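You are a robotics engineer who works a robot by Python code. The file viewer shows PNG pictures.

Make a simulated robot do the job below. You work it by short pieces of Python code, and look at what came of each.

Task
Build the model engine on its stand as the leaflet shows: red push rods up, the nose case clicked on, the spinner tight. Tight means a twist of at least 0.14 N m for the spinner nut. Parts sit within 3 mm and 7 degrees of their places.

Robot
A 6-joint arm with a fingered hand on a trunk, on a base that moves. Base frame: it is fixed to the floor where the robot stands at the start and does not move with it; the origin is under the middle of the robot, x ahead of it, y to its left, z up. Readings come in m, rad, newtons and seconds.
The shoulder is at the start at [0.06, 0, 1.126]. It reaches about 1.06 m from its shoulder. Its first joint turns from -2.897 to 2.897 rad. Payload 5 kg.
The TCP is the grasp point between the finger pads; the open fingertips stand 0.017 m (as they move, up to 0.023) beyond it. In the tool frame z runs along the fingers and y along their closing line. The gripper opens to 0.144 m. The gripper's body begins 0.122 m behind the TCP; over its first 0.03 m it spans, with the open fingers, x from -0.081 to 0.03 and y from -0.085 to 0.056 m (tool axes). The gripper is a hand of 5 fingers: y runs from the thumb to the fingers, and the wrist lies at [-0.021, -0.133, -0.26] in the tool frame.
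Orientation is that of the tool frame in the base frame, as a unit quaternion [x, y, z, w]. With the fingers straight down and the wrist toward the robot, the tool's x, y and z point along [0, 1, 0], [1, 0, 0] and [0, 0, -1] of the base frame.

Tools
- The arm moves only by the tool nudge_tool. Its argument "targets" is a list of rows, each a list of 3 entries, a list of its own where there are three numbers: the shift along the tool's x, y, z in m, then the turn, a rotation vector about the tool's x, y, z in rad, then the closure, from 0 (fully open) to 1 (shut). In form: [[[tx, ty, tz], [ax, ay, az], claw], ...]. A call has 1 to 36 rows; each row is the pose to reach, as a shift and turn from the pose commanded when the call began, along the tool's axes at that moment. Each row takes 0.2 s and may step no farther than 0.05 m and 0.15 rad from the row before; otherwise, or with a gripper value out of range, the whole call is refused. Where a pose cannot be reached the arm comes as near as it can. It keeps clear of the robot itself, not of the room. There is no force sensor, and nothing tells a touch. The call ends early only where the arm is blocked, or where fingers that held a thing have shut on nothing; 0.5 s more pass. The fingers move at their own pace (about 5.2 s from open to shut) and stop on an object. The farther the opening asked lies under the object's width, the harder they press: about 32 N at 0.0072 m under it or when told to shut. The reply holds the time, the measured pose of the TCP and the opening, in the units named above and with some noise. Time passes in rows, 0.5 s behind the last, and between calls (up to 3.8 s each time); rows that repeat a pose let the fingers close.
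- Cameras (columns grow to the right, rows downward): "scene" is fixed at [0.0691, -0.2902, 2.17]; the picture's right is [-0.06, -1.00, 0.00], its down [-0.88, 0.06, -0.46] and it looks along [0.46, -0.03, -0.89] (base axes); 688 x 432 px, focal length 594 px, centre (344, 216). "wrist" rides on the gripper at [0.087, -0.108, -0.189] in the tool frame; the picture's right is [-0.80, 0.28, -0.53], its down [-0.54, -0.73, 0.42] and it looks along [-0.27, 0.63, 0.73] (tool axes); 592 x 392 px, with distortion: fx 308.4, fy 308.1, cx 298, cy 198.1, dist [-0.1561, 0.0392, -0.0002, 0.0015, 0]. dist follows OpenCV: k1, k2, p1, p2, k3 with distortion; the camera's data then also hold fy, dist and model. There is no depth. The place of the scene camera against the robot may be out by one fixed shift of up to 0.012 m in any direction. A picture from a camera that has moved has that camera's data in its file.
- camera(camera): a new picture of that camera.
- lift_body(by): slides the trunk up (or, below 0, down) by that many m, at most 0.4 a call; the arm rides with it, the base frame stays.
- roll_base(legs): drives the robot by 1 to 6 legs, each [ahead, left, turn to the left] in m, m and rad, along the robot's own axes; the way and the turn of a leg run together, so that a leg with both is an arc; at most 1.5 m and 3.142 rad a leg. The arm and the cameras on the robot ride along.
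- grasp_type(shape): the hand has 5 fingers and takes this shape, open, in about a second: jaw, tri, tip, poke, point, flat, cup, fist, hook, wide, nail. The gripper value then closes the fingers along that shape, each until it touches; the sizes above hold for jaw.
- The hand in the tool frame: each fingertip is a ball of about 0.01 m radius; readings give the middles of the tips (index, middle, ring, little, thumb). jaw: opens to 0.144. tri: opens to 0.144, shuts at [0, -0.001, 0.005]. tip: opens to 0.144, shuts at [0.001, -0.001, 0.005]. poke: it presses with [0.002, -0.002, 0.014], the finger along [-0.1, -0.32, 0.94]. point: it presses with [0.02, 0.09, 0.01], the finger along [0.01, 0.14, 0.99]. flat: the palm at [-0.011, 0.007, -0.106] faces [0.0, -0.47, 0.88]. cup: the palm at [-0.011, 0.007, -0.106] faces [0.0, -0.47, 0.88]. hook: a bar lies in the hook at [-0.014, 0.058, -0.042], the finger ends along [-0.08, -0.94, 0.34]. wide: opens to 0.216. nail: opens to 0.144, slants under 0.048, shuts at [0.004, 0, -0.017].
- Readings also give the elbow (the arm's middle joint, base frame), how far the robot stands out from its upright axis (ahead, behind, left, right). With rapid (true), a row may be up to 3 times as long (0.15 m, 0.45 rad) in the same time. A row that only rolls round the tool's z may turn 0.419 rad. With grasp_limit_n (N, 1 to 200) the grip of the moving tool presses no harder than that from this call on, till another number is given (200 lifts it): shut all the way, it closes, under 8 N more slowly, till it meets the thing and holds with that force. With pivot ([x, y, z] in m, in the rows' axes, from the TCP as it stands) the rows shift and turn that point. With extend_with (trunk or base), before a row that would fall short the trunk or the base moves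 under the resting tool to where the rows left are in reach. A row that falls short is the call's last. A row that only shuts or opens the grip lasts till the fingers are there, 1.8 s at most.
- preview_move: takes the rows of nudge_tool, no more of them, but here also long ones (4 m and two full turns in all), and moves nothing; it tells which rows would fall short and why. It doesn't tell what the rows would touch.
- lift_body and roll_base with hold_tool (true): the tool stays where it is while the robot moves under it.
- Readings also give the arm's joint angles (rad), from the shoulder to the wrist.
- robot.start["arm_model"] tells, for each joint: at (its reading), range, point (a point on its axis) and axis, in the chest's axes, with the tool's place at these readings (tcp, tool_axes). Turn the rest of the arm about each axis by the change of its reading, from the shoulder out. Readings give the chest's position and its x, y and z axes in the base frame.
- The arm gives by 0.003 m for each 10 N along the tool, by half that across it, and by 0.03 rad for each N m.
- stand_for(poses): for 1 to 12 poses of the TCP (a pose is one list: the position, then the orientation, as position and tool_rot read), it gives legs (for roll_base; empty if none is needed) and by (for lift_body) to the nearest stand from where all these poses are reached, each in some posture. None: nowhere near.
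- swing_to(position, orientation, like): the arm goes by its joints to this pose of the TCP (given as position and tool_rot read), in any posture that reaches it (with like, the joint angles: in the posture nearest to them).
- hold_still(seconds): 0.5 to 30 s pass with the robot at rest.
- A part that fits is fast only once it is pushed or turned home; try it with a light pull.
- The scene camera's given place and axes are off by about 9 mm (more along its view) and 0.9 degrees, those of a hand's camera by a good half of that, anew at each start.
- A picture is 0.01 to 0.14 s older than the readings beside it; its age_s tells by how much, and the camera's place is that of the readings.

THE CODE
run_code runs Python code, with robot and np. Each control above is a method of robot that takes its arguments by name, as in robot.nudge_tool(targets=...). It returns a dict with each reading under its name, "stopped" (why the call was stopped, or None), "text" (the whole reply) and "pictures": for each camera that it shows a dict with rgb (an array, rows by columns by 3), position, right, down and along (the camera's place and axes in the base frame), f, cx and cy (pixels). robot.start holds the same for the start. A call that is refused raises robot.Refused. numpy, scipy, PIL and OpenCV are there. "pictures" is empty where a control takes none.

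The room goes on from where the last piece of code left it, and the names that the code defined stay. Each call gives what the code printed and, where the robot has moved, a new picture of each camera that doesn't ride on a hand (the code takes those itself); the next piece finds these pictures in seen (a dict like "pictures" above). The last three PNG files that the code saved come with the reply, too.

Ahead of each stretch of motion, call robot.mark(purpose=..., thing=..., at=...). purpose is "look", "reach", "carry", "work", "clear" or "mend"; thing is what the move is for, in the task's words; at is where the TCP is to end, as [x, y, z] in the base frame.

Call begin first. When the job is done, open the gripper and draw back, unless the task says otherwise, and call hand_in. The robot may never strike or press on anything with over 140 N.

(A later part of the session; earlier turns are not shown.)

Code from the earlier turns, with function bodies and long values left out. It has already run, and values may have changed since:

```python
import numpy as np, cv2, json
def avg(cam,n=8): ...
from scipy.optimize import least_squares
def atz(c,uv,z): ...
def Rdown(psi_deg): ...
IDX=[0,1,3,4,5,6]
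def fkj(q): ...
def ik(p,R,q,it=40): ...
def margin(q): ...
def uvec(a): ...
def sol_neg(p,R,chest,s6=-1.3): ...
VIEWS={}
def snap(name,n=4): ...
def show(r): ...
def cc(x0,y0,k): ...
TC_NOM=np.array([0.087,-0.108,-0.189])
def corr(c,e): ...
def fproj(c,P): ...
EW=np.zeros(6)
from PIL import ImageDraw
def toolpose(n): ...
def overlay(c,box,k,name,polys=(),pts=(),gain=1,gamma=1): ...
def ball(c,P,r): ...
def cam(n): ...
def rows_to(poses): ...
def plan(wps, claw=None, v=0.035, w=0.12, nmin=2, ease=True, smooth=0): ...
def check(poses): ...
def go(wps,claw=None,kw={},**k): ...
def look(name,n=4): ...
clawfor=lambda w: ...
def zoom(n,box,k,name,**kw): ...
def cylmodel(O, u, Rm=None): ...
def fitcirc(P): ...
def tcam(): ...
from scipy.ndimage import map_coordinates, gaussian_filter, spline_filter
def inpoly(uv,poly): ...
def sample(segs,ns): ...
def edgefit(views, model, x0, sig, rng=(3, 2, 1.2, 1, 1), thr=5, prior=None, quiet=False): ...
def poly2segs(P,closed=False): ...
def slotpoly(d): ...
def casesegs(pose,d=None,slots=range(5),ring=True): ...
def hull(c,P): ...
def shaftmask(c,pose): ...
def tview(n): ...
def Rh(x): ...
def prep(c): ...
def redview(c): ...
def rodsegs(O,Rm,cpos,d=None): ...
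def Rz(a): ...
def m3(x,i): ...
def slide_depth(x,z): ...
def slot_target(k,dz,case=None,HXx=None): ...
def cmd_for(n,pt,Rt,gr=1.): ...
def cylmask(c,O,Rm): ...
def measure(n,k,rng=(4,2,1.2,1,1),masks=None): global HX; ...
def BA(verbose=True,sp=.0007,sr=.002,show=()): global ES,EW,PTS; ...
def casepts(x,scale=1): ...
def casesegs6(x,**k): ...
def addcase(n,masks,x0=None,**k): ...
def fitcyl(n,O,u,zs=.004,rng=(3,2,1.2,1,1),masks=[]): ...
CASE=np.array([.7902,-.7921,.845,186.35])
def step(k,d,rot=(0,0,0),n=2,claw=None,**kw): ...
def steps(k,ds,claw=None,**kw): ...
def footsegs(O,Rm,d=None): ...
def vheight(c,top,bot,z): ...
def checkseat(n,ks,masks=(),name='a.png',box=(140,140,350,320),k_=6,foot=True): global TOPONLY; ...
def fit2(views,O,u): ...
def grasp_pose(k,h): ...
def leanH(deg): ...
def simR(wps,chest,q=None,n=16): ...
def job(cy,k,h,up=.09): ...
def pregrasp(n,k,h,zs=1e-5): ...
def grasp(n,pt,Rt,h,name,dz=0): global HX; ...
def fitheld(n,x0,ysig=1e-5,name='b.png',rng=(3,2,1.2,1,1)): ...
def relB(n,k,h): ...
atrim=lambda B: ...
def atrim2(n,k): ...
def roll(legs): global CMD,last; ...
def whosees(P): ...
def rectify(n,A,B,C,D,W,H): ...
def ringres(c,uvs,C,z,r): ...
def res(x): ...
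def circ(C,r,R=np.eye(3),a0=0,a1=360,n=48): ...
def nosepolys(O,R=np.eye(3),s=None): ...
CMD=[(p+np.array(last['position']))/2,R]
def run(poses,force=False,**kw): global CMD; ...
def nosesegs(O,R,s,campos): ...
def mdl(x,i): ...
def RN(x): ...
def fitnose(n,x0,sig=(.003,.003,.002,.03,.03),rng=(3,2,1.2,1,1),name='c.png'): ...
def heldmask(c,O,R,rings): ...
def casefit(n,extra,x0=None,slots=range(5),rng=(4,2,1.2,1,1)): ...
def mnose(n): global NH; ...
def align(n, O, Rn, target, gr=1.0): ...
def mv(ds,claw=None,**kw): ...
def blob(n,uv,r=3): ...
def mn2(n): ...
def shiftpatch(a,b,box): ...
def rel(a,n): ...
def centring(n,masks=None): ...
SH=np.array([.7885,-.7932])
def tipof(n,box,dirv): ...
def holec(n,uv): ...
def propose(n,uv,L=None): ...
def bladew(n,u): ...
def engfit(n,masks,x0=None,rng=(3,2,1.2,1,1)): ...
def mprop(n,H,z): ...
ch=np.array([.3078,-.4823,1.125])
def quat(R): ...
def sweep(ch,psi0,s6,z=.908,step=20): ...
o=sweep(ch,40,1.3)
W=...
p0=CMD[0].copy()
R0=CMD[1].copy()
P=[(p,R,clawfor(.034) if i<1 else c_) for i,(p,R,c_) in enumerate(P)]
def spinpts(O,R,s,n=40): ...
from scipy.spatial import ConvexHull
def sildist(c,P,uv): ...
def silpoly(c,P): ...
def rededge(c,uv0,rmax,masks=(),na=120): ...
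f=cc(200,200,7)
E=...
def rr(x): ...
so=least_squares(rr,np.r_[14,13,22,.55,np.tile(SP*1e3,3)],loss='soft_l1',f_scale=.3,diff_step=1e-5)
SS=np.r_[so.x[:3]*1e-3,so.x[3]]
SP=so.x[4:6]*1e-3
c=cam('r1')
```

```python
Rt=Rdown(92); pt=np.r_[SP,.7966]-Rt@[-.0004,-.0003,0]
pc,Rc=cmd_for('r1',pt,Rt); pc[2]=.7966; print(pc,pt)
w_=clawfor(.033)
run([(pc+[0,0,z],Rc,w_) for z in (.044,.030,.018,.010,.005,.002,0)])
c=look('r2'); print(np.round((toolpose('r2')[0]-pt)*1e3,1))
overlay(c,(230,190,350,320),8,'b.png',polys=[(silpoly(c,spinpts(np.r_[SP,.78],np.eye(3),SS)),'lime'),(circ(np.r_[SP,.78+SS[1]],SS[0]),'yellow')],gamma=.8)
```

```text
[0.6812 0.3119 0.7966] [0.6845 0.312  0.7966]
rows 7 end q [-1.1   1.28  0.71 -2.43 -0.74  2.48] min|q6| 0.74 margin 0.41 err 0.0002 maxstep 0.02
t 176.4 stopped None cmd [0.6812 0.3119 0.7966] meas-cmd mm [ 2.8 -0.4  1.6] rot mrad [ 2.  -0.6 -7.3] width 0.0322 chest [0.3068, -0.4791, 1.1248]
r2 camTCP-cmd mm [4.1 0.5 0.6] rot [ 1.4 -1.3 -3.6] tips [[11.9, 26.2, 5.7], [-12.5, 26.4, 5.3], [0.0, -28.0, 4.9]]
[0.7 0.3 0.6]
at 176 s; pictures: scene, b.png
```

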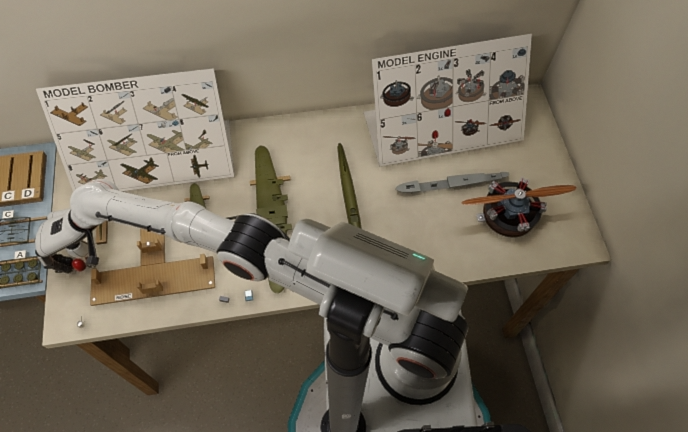

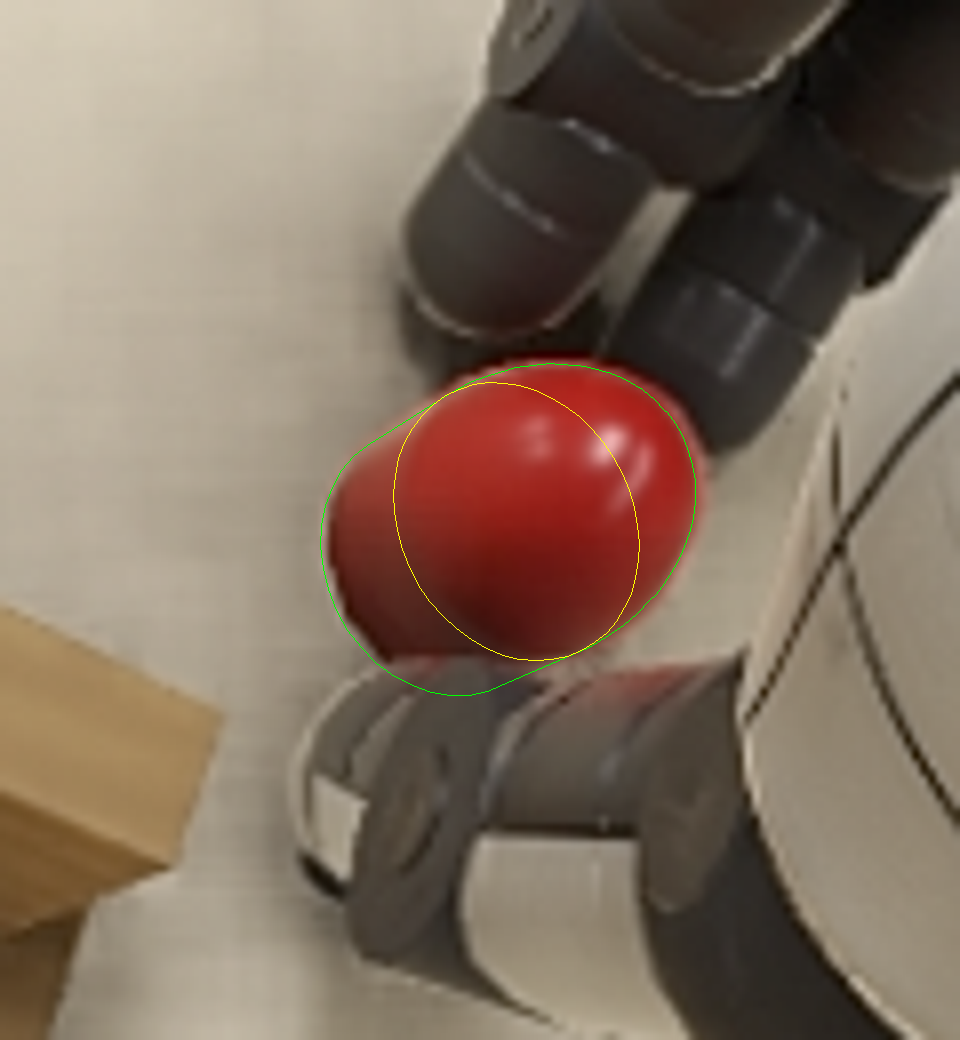

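```python
run([(CMD[0],CMD[1],1.0)],grasp_limit_n=12); c=look('r3')
overlay(c,(230,190,350,320),8,'b.png',polys=[(silpoly(c,spinpts(np.r_[SP,.78],np.eye(3),SS)),'lime'),(circ(np.r_[SP,.78+SS[1]],SS[0]),'yellow')],gamma=.8)
```

```text
rows 1 end q [-1.1   1.28  0.71 -2.43 -0.74  2.48] min|q6| 0.74 margin 0.43 err 0.0000 maxstep 0.01
t 177.9 stopped None cmd [0.6812 0.3119 0.7966] meas-cmd mm [ 2.4 -0.6  1.7] rot mrad [-2.   1.3 -3.3] width 0.0175 chest [0.3068, -0.4792, 1.1248]
r3 camTCP-cmd mm [3.6 0.3 0.6] rot [-0.4 -1.5 -2.8] tips [[13.3, 16.9, 6.1], [-13.0, 19.5, 4.4], [0.7, -20.9, 4.1]]
at 178 s; pictures: scene, b.png
```

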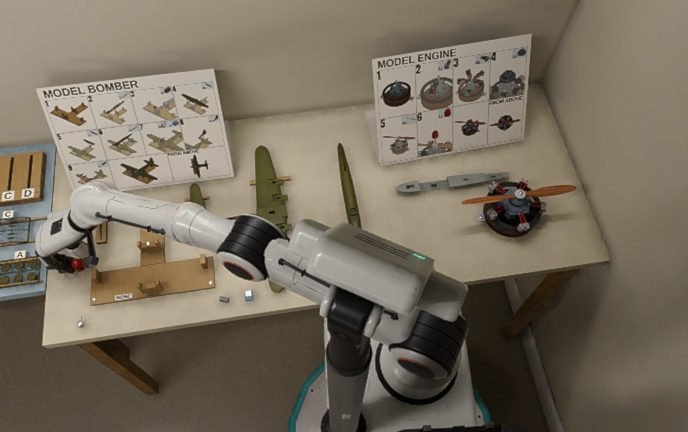

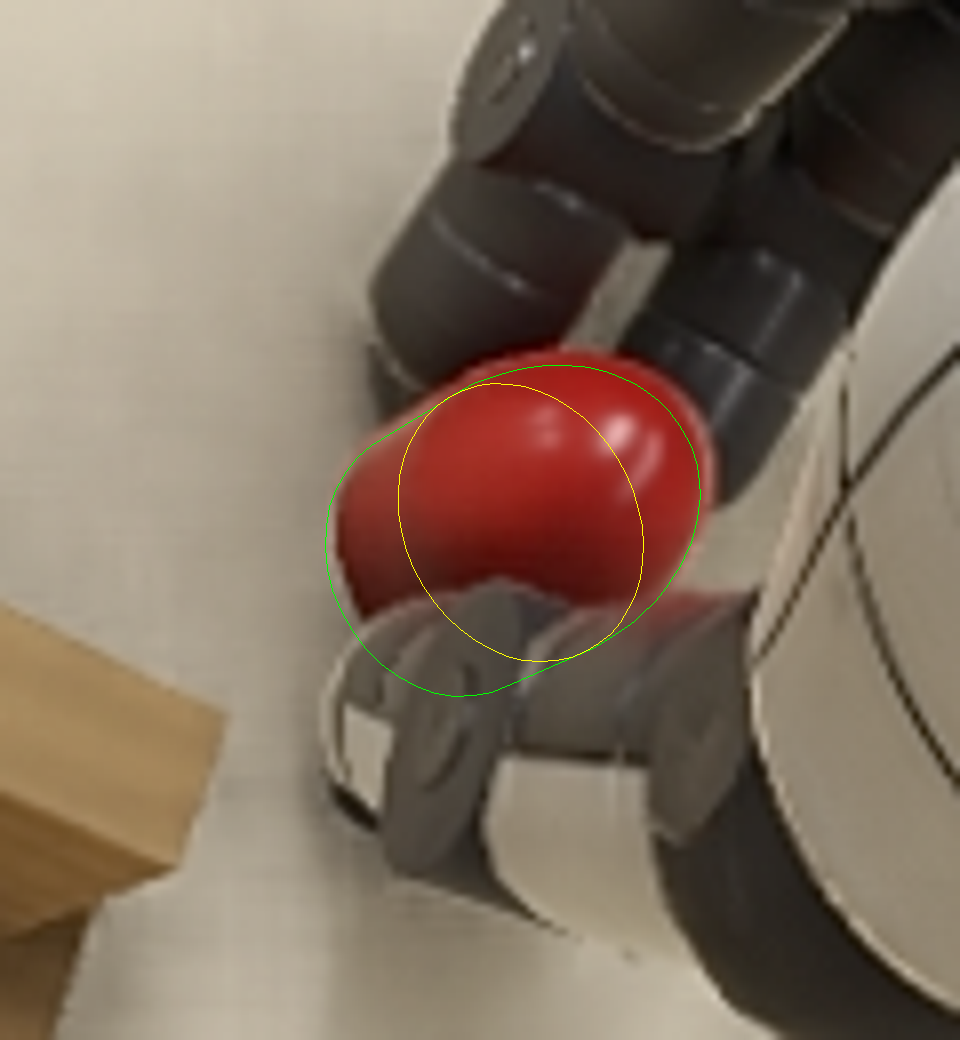

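```python
nW=np.r_[uvec(96.35)[:2],0]; WR=np.array([-.0213,-.1333,-.26])
for n in VIEWS:
    if n.startswith('S'): continue
    p,R=toolpose(n); a,b=(p+R@WR)@nW,(p+R@TC_NOM)@nW
    if min(a,b)<-.96: print(n,round(a,3),round(b,3),end='; ')
print()
for psi in range(165,-20,-15):
    R=Rdown(psi); p=np.r_[SH,.915]; print(psi,round((p+R@WR)@nW,3),round((p+R@TC_NOM)@nW,3),np.round(p+R@WR,3),np.round(p+R@TC_NOM,3))
c=cam('p7'); print('table edge',[round(atz(c,(u/2,v/2),.78)@nW,3) for u,v in [(800,660),(797,780)]])
cS=cam('S4'); print([round(atz(cS,u,.78)@nW,3) for u in [(609,261),(541,85)]])
wl=lambda s,z,d=-1.10:(Rz(6.35)@np.array([s,d,z]))
zoom('S4',(400,0,688,432),2.5,'a.png',polys=[([wl(s,0) for s in(0,1.2)],'lime'),([wl(s,.78) for s in(0,1.2)],'yellow')],gamma=.7)
zoom('p7',(296,0,592,392),2.5,'b.png',polys=[([wl(s,.78) for s in np.linspace(.55,1.2,20)],'yellow')],gamma=.7)
```

```text
a3 -1.002 -0.925; a4 -1.002 -0.926; a5 -1.004 -0.928; a6 -1.004 -0.928; a7 -1.004 -0.928; a8 -1.005 -0.929; a9 -1.003 -0.927; d4 -0.935 -0.979; d5 -0.933 -0.976; d6 -0.932 -0.975; d7 -0.933 -0.977; d8 -0.932 -0.976; d9 -0.93 -0.973; n4 -0.972 -0.872; n5 -0.984 -0.88; n6 -0.984 -0.881; n7 -0.982 -0.879; n8 -0.98 -0.878; n9 -0.983 -0.88; n10 -0.983 -0.88; n11 -0.982 -0.879; n12 -0.982 -0.879; n13 -0.981 -0.879; n14 -0.982 -0.879; 
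165 -0.904 -0.996 [ 0.923 -0.807  1.175] [ 0.87  -0.905  1.104]
150 -0.937 -1.01 [ 0.915 -0.841  1.175] [ 0.839 -0.923  1.104]
135 -0.966 -1.014 [ 0.898 -0.872  1.175] [ 0.803 -0.931  1.104]
120 -0.989 -1.009 [ 0.874 -0.898  1.175] [ 0.767 -0.93   1.104]
105 -1.004 -0.995 [ 0.844 -0.916  1.175] [ 0.732 -0.92   1.104]
90 -1.01 -0.973 [ 0.81  -0.926  1.175] [ 0.702 -0.901  1.104]
75 -1.007 -0.944 [ 0.775 -0.927  1.175] [ 0.677 -0.875  1.104]
60 -0.996 -0.911 [ 0.74  -0.919  1.175] [ 0.659 -0.843  1.104]
45 -0.975 -0.875 [ 0.709 -0.903  1.175] [ 0.651 -0.808  1.104]
30 -0.949 -0.839 [ 0.684 -0.878  1.175] [ 0.651 -0.772  1.104]
15 -0.917 -0.806 [ 0.665 -0.848  1.175] [ 0.662 -0.737  1.104]
0 -0.882 -0.777 [ 0.655 -0.814  1.175] [ 0.68  -0.706  1.104]
-15 -0.847 -0.755 [ 0.654 -0.779  1.175] [ 0.707 -0.681  1.104]
table edge [np.float64(-1.098), np.float64(-1.1)]
[np.float64(-1.091), np.float64(-1.096)]
at 178 s; pictures: a.png, b.png
```

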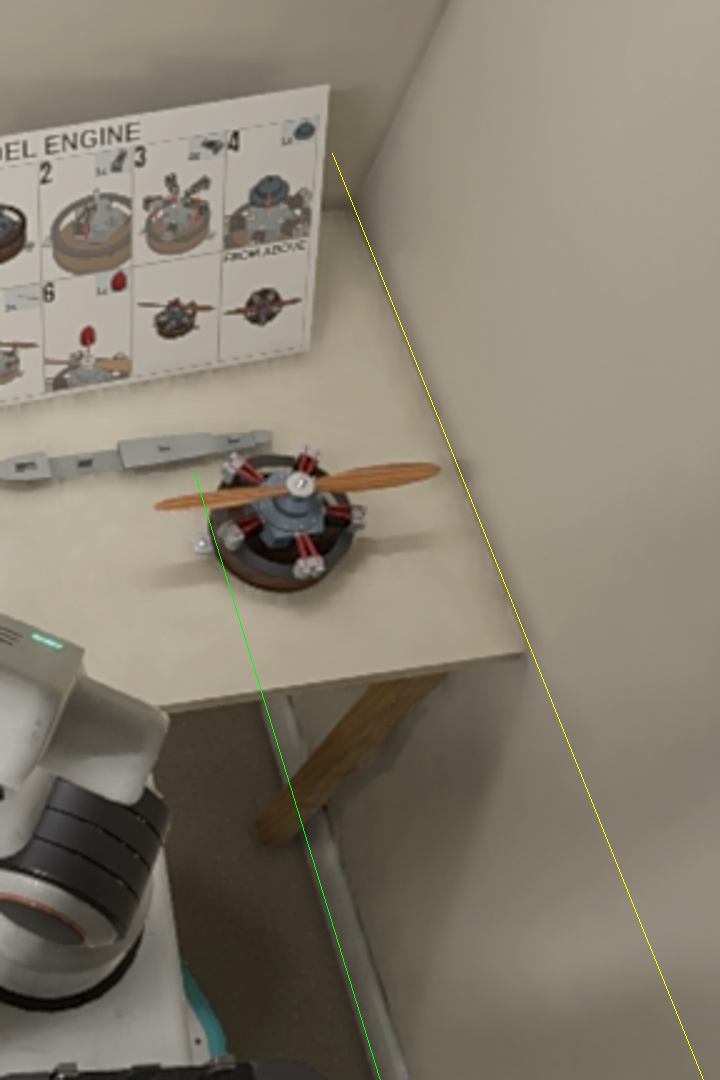

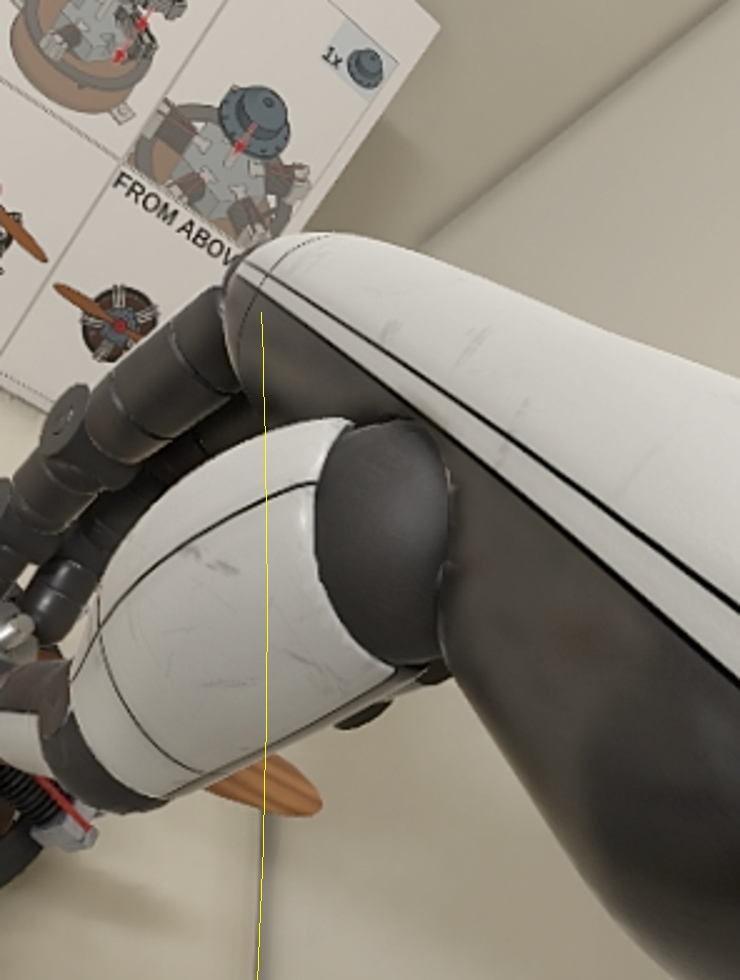

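```python
f=cc(230,190,8)
SMASK=[[f(*p) for p in [(330,640),(360,595),(420,575),(500,560),(580,578),(660,575),(780,560),(780,900),(330,900)]]]
def fitspin(n,x0,zsig=.0005,name='c.png',masks=None):
    c=tview(n); uv0=fproj(c,x0[:3]-[0,0,.016])[0]; e=rededge(c,uv0,34,SMASK if masks is None else masks,na=160)
    def rr(z):
        x=z*1e-3; return np.r_[sildist(c,spinpts(x[:3],RN(x),SS),e)/.25,(x[2]-x0[2])/zsig*2,(x[3:]-x0[3:])/.06]
    so=least_squares(rr,x0*1e3+.01,loss='soft_l1',x_scale=[1,1,1,30,30]); x=so.x*1e-3; print(n,'spinner in hand mm/mrad',np.round(x*1e3,2),'res %.2f'%(np.median(np.abs(so.fun))*.25))
    if name:
        im=overlay(c,(255,215,335,295),12,None,polys=[(silpoly(c,spinpts(x[:3],RN(x),SS)),'lime'),(circ(x[:3]+RN(x)[:,2]*SS[1],SS[0],RN(x)),'yellow')],gamma=.7); d=ImageDraw.Draw(im)
        for u in (e+.5-[255,215])*12: d.ellipse([u[0]-1.5,u[1]-1.5,u[0]+1.5,u[1]+1.5],fill='cyan')
        im.save(name)
    return x
for n in ('r2','r3'):
    p,R=toolpose(n); t=R.T@(np.r_[SP,.78]-p); print(np.round(t*1e3,2),np.round(R.T@[0,0,1e3],1))
    SHD=fitspin(n,np.r_[t,0,0],name=None)
Rt=Rdown(163); pt=np.r_[SH,.900+.013]-Rt@SHD[:3]; p0=CMD[0].copy(); R0=CMD[1].copy()
P=[(p0+[0,0,.004],R0,1.)]+plan([(np.r_[p0[:2]+[.002,-.008],.925],R0),([.76,0,.965],95),([.80,-.4,.975],128),(pt+[0,.015,.04],Rt),(pt+[0,0,.007],Rt)],v=.045,smooth=.8)+[(pt+[0,0,.002],Rt,1.),(pt,Rt,1.)]
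print(len(P),[np.round(p,3).tolist() for p,_,_ in P[:6]+P[-7:]]); check(P)
```

```text
[ 0.33 -0.57 17.19] [   -0.7    -0.7 -1000. ]
r2 spinner in hand mm/mrad [ -0.24  -0.78  16.48  58.58 -40.97] res 0.35
[-0.13 -0.38 17.2 ] [   -0.8    -2.5 -1000. ]
r3 spinner in hand mm/mrad [   2.22   -3.06    7.52  -48.41 -115.07] res 0.41
33 [[0.681, 0.312, 0.801], [0.681, 0.311, 0.811], [0.682, 0.309, 0.843], [0.683, 0.306, 0.887], [0.686, 0.291, 0.92], [0.696, 0.254, 0.932], [0.79, -0.676, 0.964], [0.788, -0.72, 0.963], [0.787, -0.762, 0.956], [0.786, -0.784, 0.941], [0.786, -0.79, 0.928], [0.786, -0.79, 0.923], [0.786, -0.79, 0.921]]
rows 33 end q [ 0.54  0.75  1.35 -2.6  -2.05  0.48] min|q6| 0.75 margin 0.27 err 0.0001 maxstep 0.19
at 178 s; pictures: none, as the robot has not moved
```

```python
def chroma(c):
    im=c['rgb'].astype(float); return im[...,0]-(.587*im[...,1]+.114*im[...,2])/.701
def siledges(c,P,masks,w=2.6,step=1.):
    uv=fproj(c,silpoly(c,P)); L=np.r_[0,np.cumsum(np.linalg.norm(np.diff(uv,axis=0),axis=1))]; s=np.arange(0,L[-1],step)
    q=lambda s:np.c_[np.interp(s%L[-1],L,uv[:,0]),np.interp(s%L[-1],L,uv[:,1])]
    p=q(s); t=q(s+1)-q(s-1); t/=np.linalg.norm(t,axis=1,keepdims=True); nr=np.c_[t[:,1],-t[:,0]]; nr*=np.sign(((p-p.mean(0))*nr).sum(1))[:,None]
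    C=chroma(c); ss=np.arange(-w,w+.01,.1); out=[]
    for a,b in zip(p,nr):
        if any(inpoly(a[None],m)[0] for m in masks): continue
        G=a+ss[:,None]*b; v=map_coordinates(C,[G[:,1],G[:,0]],order=1,mode='nearest'); hi,lo=v[:4].mean(),v[-4:].mean()
        if hi-lo<14: continue
        out.append(a+b*(-w+2*w*np.mean(np.clip(((v-lo)/(hi-lo)-.25)/.5,0,1))))
    return np.array(out)
f=cc(230,190,8); M2=[[f(*p) for p in [(330,700),(380,640),(480,635),(620,650),(780,640),(780,900),(330,900)]]]
f=cc(200,200,7); M1=[[f(*p) for p in [(450,620),(480,570),(540,545),(620,560),(620,700),(450,700)]]]
x=np.r_[SS[:3]*1e3,SS[3],SP*1e3,SP*1e3,685.2,319.3]; nm=['r1','r2','n1']; MM=[M1,M2,[[(300,-20),(400,-20),(400,2.5),(300,2.5)]]]
mk=lambda x,i:spinpts(np.r_[x[4+2*i:6+2*i]*1e-3,.78],np.eye(3),np.r_[x[:3]*1e-3,x[3]])
for it in range(4):
    E=[siledges(cam(n),mk(x,i),MM[i]) for i,n in enumerate(nm)]
    so=least_squares(lambda x:np.r_[np.concatenate([sildist(cam(n),mk(x,i),E[i])*(1 if i<2 else .3) for i,n in enumerate(nm)]),(x[1]-14)*.3],x,loss='soft_l1',f_scale=.2,diff_step=1e-5); x=so.x
print(np.round(x,2),np.median(np.abs(so.fun))); SS=np.r_[x[:3]*1e-3,x[3]]; SP2=x[6:8]*1e-3
def fitspin(n,x0,zsig=.0004,name='c.png',masks=None,asig=.06):
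    c=tview(n); x=np.array(x0,float)
    for w in (4,3,2.6,2.6,2.6):
        e=siledges(c,spinpts(x[:3],RN(x),SS),SMASK if masks is None else masks,w=w)
        def rr(z):
            xx=z*1e-3; r=sildist(c,spinpts(xx[:3],RN(xx),SS),e)/.3; return np.r_[np.sign(r)*np.sqrt(np.log1p(r*r))*.5,(xx[2]-x0[2])/zsig,(xx[3:]-x0[3:])/asig]
        so=least_squares(rr,x*1e3+.001,x_scale=[1,1,1,30,30]); x=so.x*1e-3
    print(n,'spinner in hand mm/mrad',np.round(x*1e3,2),'sd',np.round(np.sqrt(np.diag(np.linalg.inv(so.jac.T@so.jac))),2),'res %.2f'%(np.median(np.abs(so.fun))*.6),len(e))
    if name:
        im=overlay(c,(255,215,335,295),12,None,polys=[(silpoly(c,spinpts(x[:3],RN(x),SS)),'lime'),(circ(x[:3]+RN(x)[:,2]*.0144,SS[0],RN(x)),'yellow')],gamma=.7); d=ImageDraw.Draw(im)
        for u in (e+.5-[255,215])*12: d.ellipse([u[0]-1.5,u[1]-1.5,u[0]+1.5,u[1]+1.5],fill='cyan')
        im.save(name)
    return x
for n,nm_ in (('r2','b.png'),('r3','c.png')):
    p,R=toolpose(n); t=R.T@(np.r_[SP2,.78]-p); print(np.round(t*1e3,2),np.round(R.T@[0,0,1e3],1))
    SHD=fitspin(n,np.r_[t,0,0],name=nm_)
```

```text
[ 13.51  15.33  23.02   0.85 685.05 311.88 685.62 312.67 685.02 323.19] 0.054632384670213696
[-0.37  0.33 17.19] [   -0.7    -0.7 -1000. ]
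r2 spinner in hand mm/mrad [-0.36  0.15 17.16  9.57 -2.5 ] sd [ 0.18  0.34  0.39 14.02  9.26] res 0.06 84
[-0.83  0.52 17.2 ] [   -0.8    -2.5 -1000. ]
r3 spinner in hand mm/mrad [-0.64  1.41 17.1  18.95  5.37] sd [ 0.18  0.34  0.39 14.14  9.77] res 0.09 85
at 178 s; pictures: b.png, c.png
```

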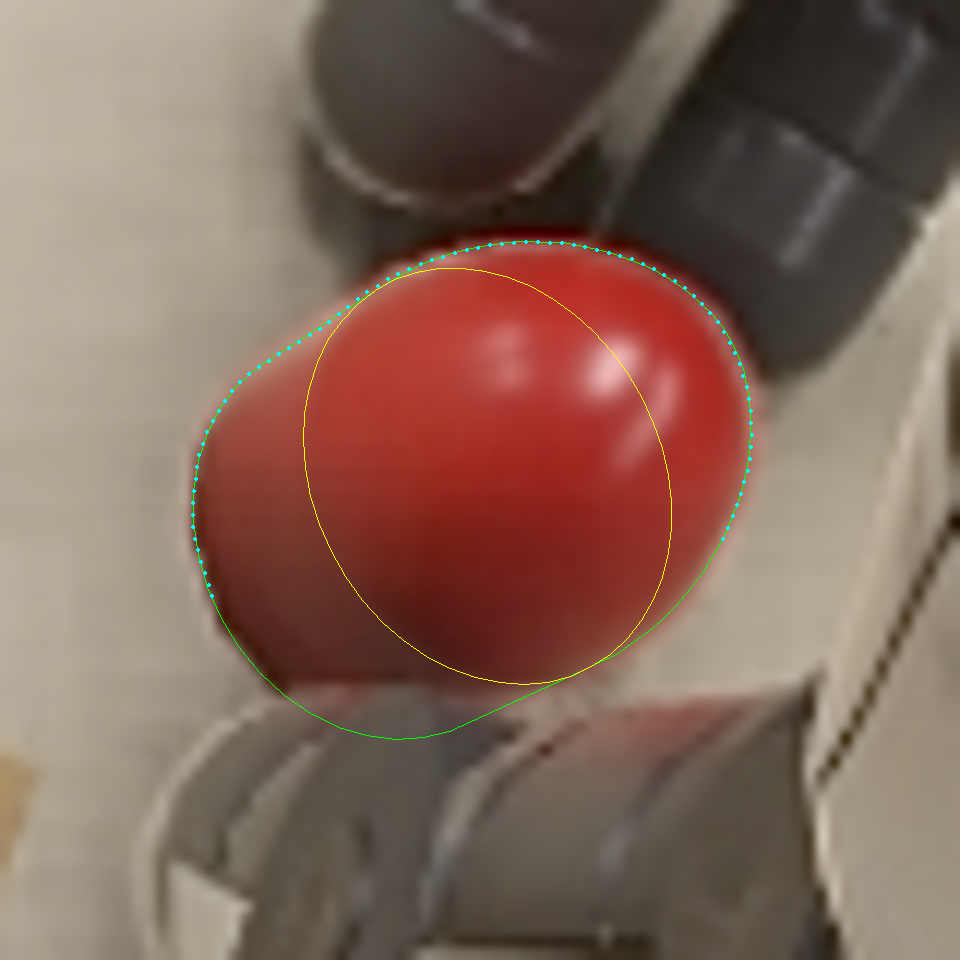

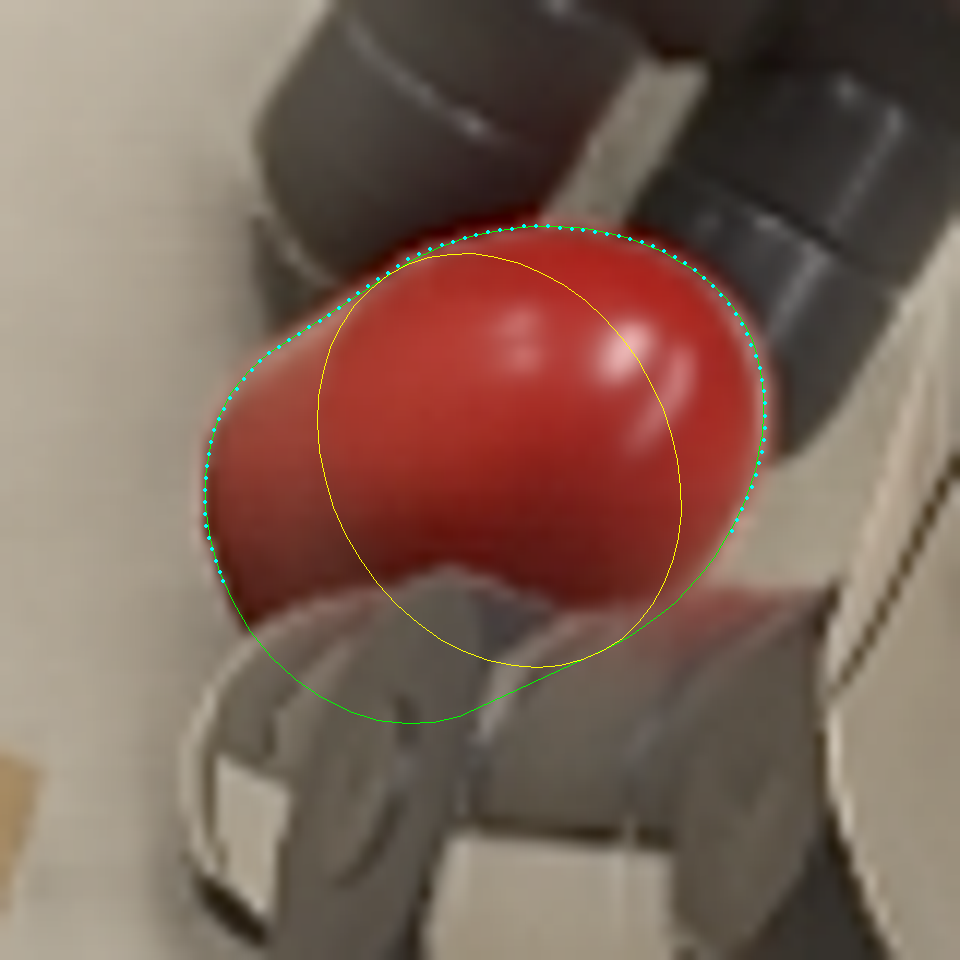

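```python
Rt=Rdown(163); pt=np.r_[SH,.900+.013]-Rt@SHD[:3]; p0=CMD[0].copy(); R0=CMD[1].copy()
P=[(p0+[0,0,.004],R0,1.)]+plan([(np.r_[p0[:2]+[.002,-.008],.925],R0),([.76,0,.965],95),([.80,-.4,.975],128),(pt+[0,.015,.04],Rt),(pt+[0,0,.007],Rt)],v=.045,smooth=.8)+[(pt+[0,0,.002],Rt,1.),(pt,Rt,1.)]
robot.mark(purpose='carry',thing='spinner',at=[float(pt[0]),float(pt[1]),0.915])
run(P); c=look('r4'); SHD=fitspin('r4',SHD)
overlay(c,(0,0,592,392),2,'a.png',polys=[(s,'lime') for s in casesegs(np.r_[SH,CASE[2:]],slots=[])])
```

```text
rows 34 end q [ 0.54  0.76  1.32 -2.58 -2.09  0.49] min|q6| 0.75 margin 0.29 err 0.0001 maxstep 0.17
t 185.7 stopped None cmd [ 0.7897 -0.7942  0.9301] meas-cmd mm [ 0.2  0.5 -0.8] rot mrad [ 0.8 -4.4  0.1] width 0.0182 chest [0.3073, -0.4821, 1.1254]
r4 camTCP-cmd mm [-0.7 -1.1  0.1] rot [ 1.8 -1.7  1.2] tips [[12.8, 17.6, 5.2], [-13.0, 19.5, 4.4], [0.7, -20.9, 4.1]]
r4 spinner in hand mm/mrad [-1.08  1.16 17.05 23.94 18.69] sd [ 0.19  0.36  0.39 14.81  9.88] res 0.09 85
at 186 s; pictures: scene, c.png, a.png
```

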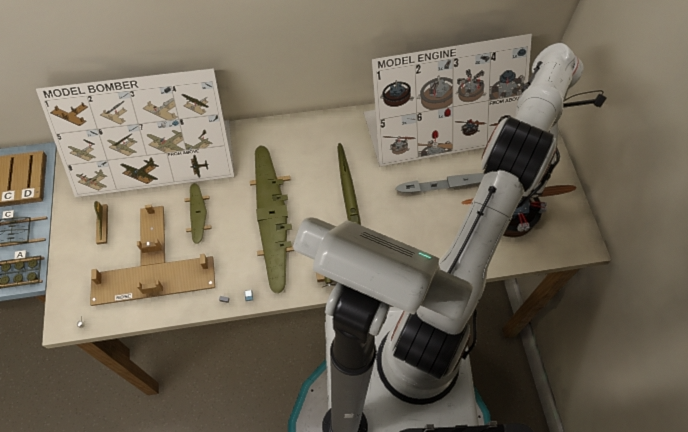

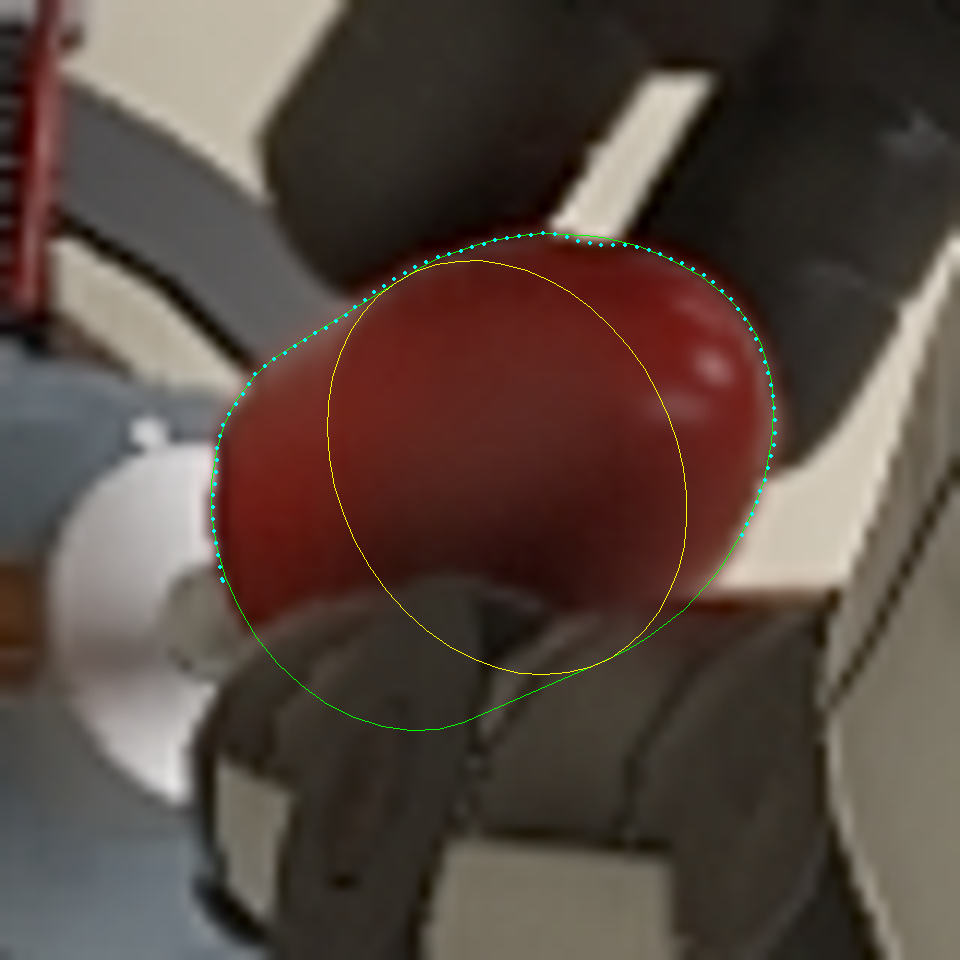

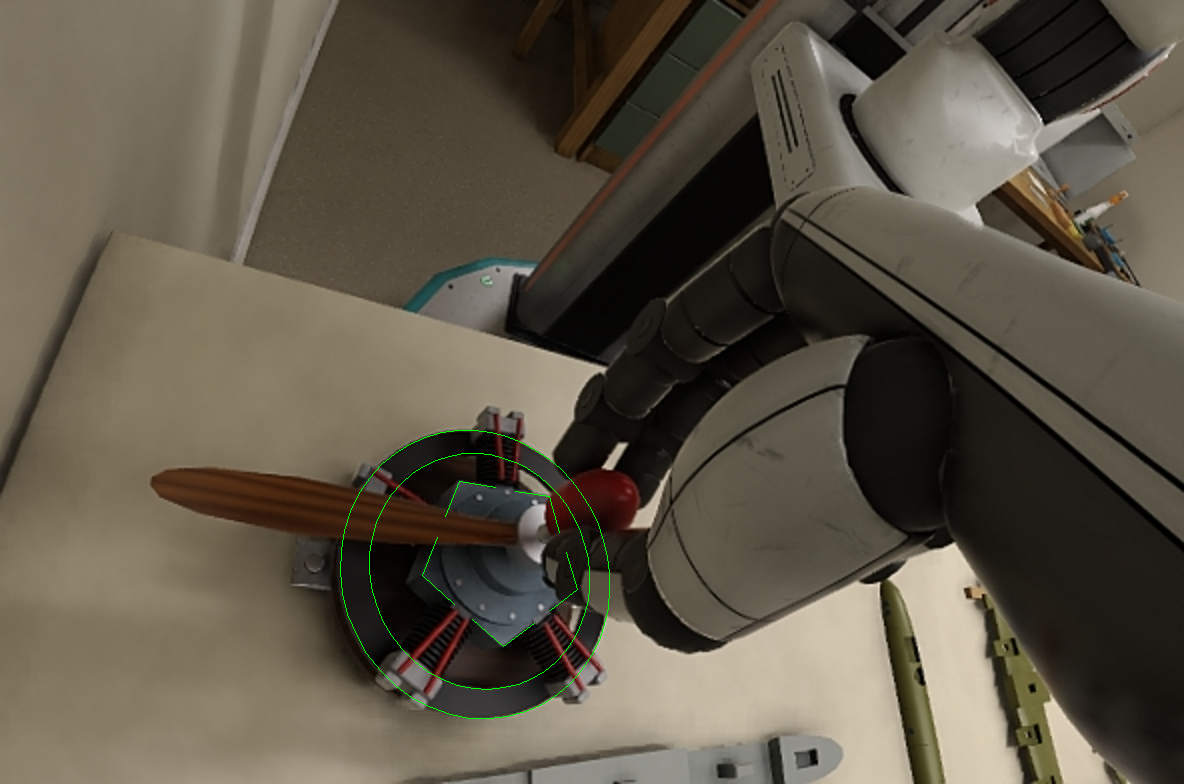

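```python
BLADE=96.35
def blademasks(c,x,ang):
    Rm=Rz(ang); return [hull(c,[x[:3]+Rm@np.array([s*u,v*w,.035+z]) for u,w in[(0,.006),(.05,.016),(.12,.016),(.153,.008)] for v in(-1,1) for z in(-.007,.007)]) for s in(1,-1)]+[heldmask(c,x[:3],np.eye(3),[(.027,.0145),(.043,.0145)])]
f=cc(200,190,7); FMASK=[f(*p) for p in [(490,400),(480,700),(540,790),(760,860),(1050,1000),(1050,0),(640,0),(510,280),(520,370)]]
def mspin(n,fit=True,x0=None):
    global SHD
    if fit: SHD=fitspin(n,SHD)
    c=corr(VIEWS[n],EW); x0=np.r_[SH,CASE[2:]] if x0 is None else x0
    x=engfit(n,[FMASK]+blademasks(c,x0,BLADE),x0); p,R=toolpose(n); O=p+R@SHD[:3]; Rn=R@RN(SHD)
    print('spinner base - case mm',np.round((O-x[:3])*1e3,2),'axis mrad',np.round(Rn[:2,2]*1e3,1),'tcp-case',np.round((p-x[:3])*1e3,2))
    overlay(c,(170,190,350,370),6,'b.png',polys=[(s,'lime') for s in VIEWS[n]['segs']]+[(circ(O,.0135),'yellow'),(circ(O,.0045),'yellow'),(circ(x[:3]+[0,0,.055],.003),'cyan'),(circ(x[:3]+[0,0,.042],.013),'cyan')],gamma=.7)
    return x,O,Rn
x,O,Rn=mspin('r4',False)
```

```text
n 265 med px 0.10
case [  0.7884  -0.7939   0.8459 186.4123] [0.04 0.06 0.15]
spinner base - case mm [-0.23 -0.02 67.25] axis mrad [-19.2  23. ] tcp-case [ 0.53 -1.42 84.3 ]
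at 186 s; pictures: b.png
```

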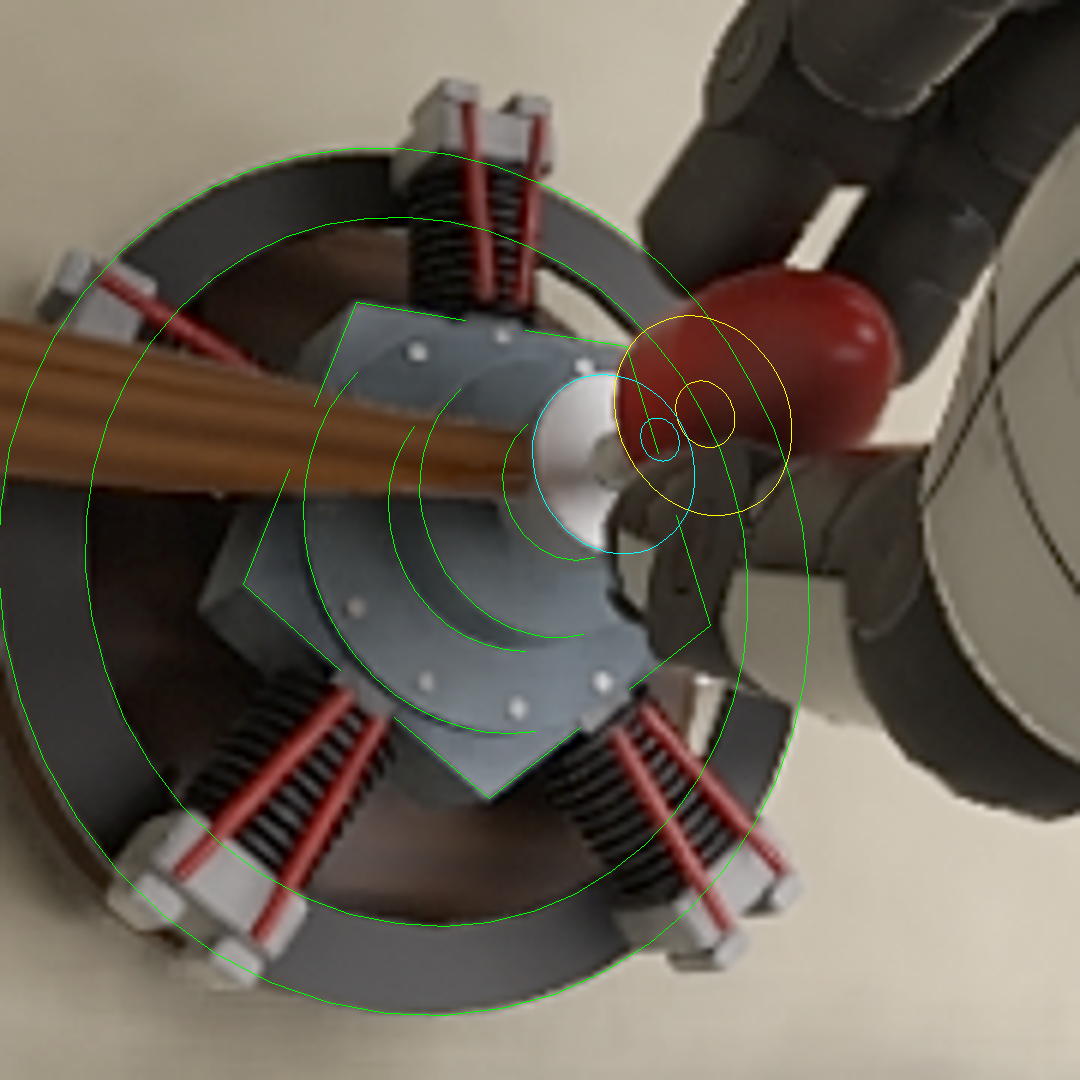

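```python
pc,Rc=align('r4',O,Rn,x[:3]+[0,0,.0565],gr=.6); print(pc-CMD[0])
run(plan([(pc+[0,0,.002],Rc)],nmin=2)+[(pc,Rc,1.),(pc-[0,0,.002],Rc,1.),(pc-[0,0,.0038],Rc,1.)]); look('r5'); x,O,Rn=mspin('r5')
```

```text
[ 0.0004 -0.0002 -0.0108]
rows 5 end q [ 0.54  0.78  1.32 -2.58 -2.08  0.49] min|q6| 2.08 margin 0.28 err 0.0001 maxstep 0.02
t 186.9 stopped None cmd [ 0.7901 -0.7944  0.9155] meas-cmd mm [ 0.1 -1.1  0.8] rot mrad [-1.3 -4.8  1.3] width 0.0182 chest [0.3073, -0.482, 1.1254]
r5 camTCP-cmd mm [ 1.3  0.4 -0.1] rot [-3.4 -2.7  1.8] tips [[12.8, 17.6, 5.2], [-13.0, 19.5, 4.4], [0.7, -20.9, 4.1]]
r5 spinner in hand mm/mrad [-0.9   0.85 17.01 36.86 26.82] sd [ 0.19  0.36  0.39 14.58  9.94] res 0.12 84
n 271 med px 0.11
case [  0.7898  -0.7921   0.8449 186.3666] [0.04 0.05 0.14]
spinner base - case mm [ 0.92 -0.66 53.5 ] axis mrad [-18.7  26. ] tcp-case [ 1.62 -1.94 70.49]
at 187 s; pictures: scene, c.png, b.png
```

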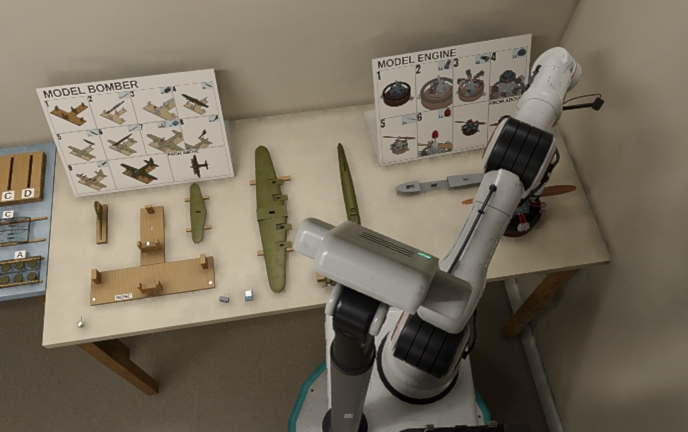

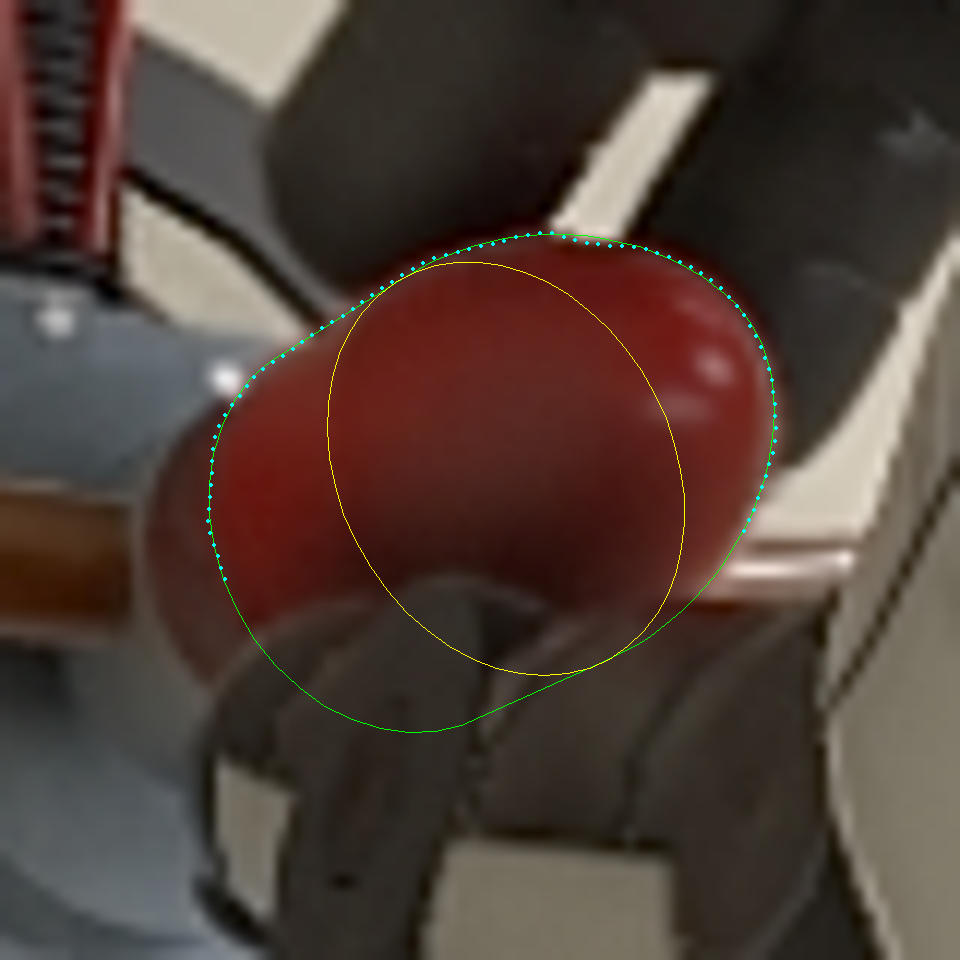

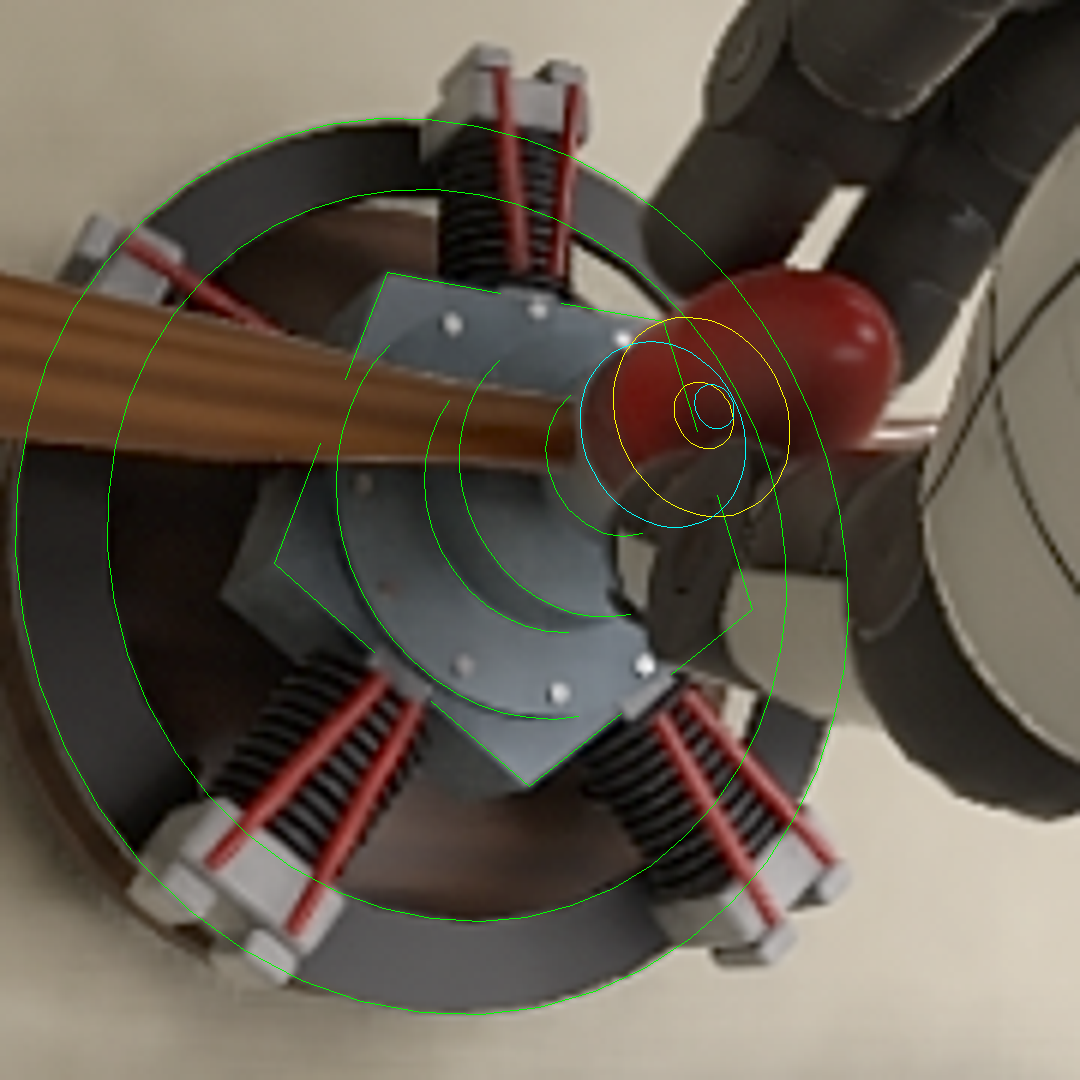

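```python
SHD=np.array([-1.08,1.16,17.05,23.94,18.69])*1e-3
mv([[-.7,.5,-1],[-.7,.5,-2.5],[-.7,.5,-4]]); look('r6'); x,O,Rn=mspin('r6',False); fitspin('r6',SHD)
```

```text
rows 3 end q [ 0.54  0.79  1.32 -2.58 -2.07  0.48] min|q6| 2.07 margin 0.28 err 0.0000 maxstep 0.00
t 188.0 stopped None cmd [ 0.7894 -0.7939  0.9115] meas-cmd mm [-0.8 -1.3 -0.4] rot mrad [-0.9 -2.   1.3] width 0.0181 chest [0.3073, -0.4821, 1.1253]
r6 camTCP-cmd mm [ 2.3  0.2 -1.1] rot [-1.3 -2.6 -0.3] tips [[12.8, 17.6, 5.2], [-13.0, 19.5, 4.4], [0.7, -20.9, 4.1]]
n 244 med px 0.10
case [  0.7913  -0.7923   0.8463 186.2858] [0.04 0.05 0.14]
spinner base - case mm [-0.59  0.09 47.12] axis mrad [-8.5 12.4] tcp-case [ 0.36 -1.49 64.14]
r6 spinner in hand mm/mrad [-0.79  0.79 16.98 37.46 32.59] sd [ 0.19  0.34  0.39 14.22 10.28] res 0.11 85
at 188 s; pictures: scene, b.png, c.png
```

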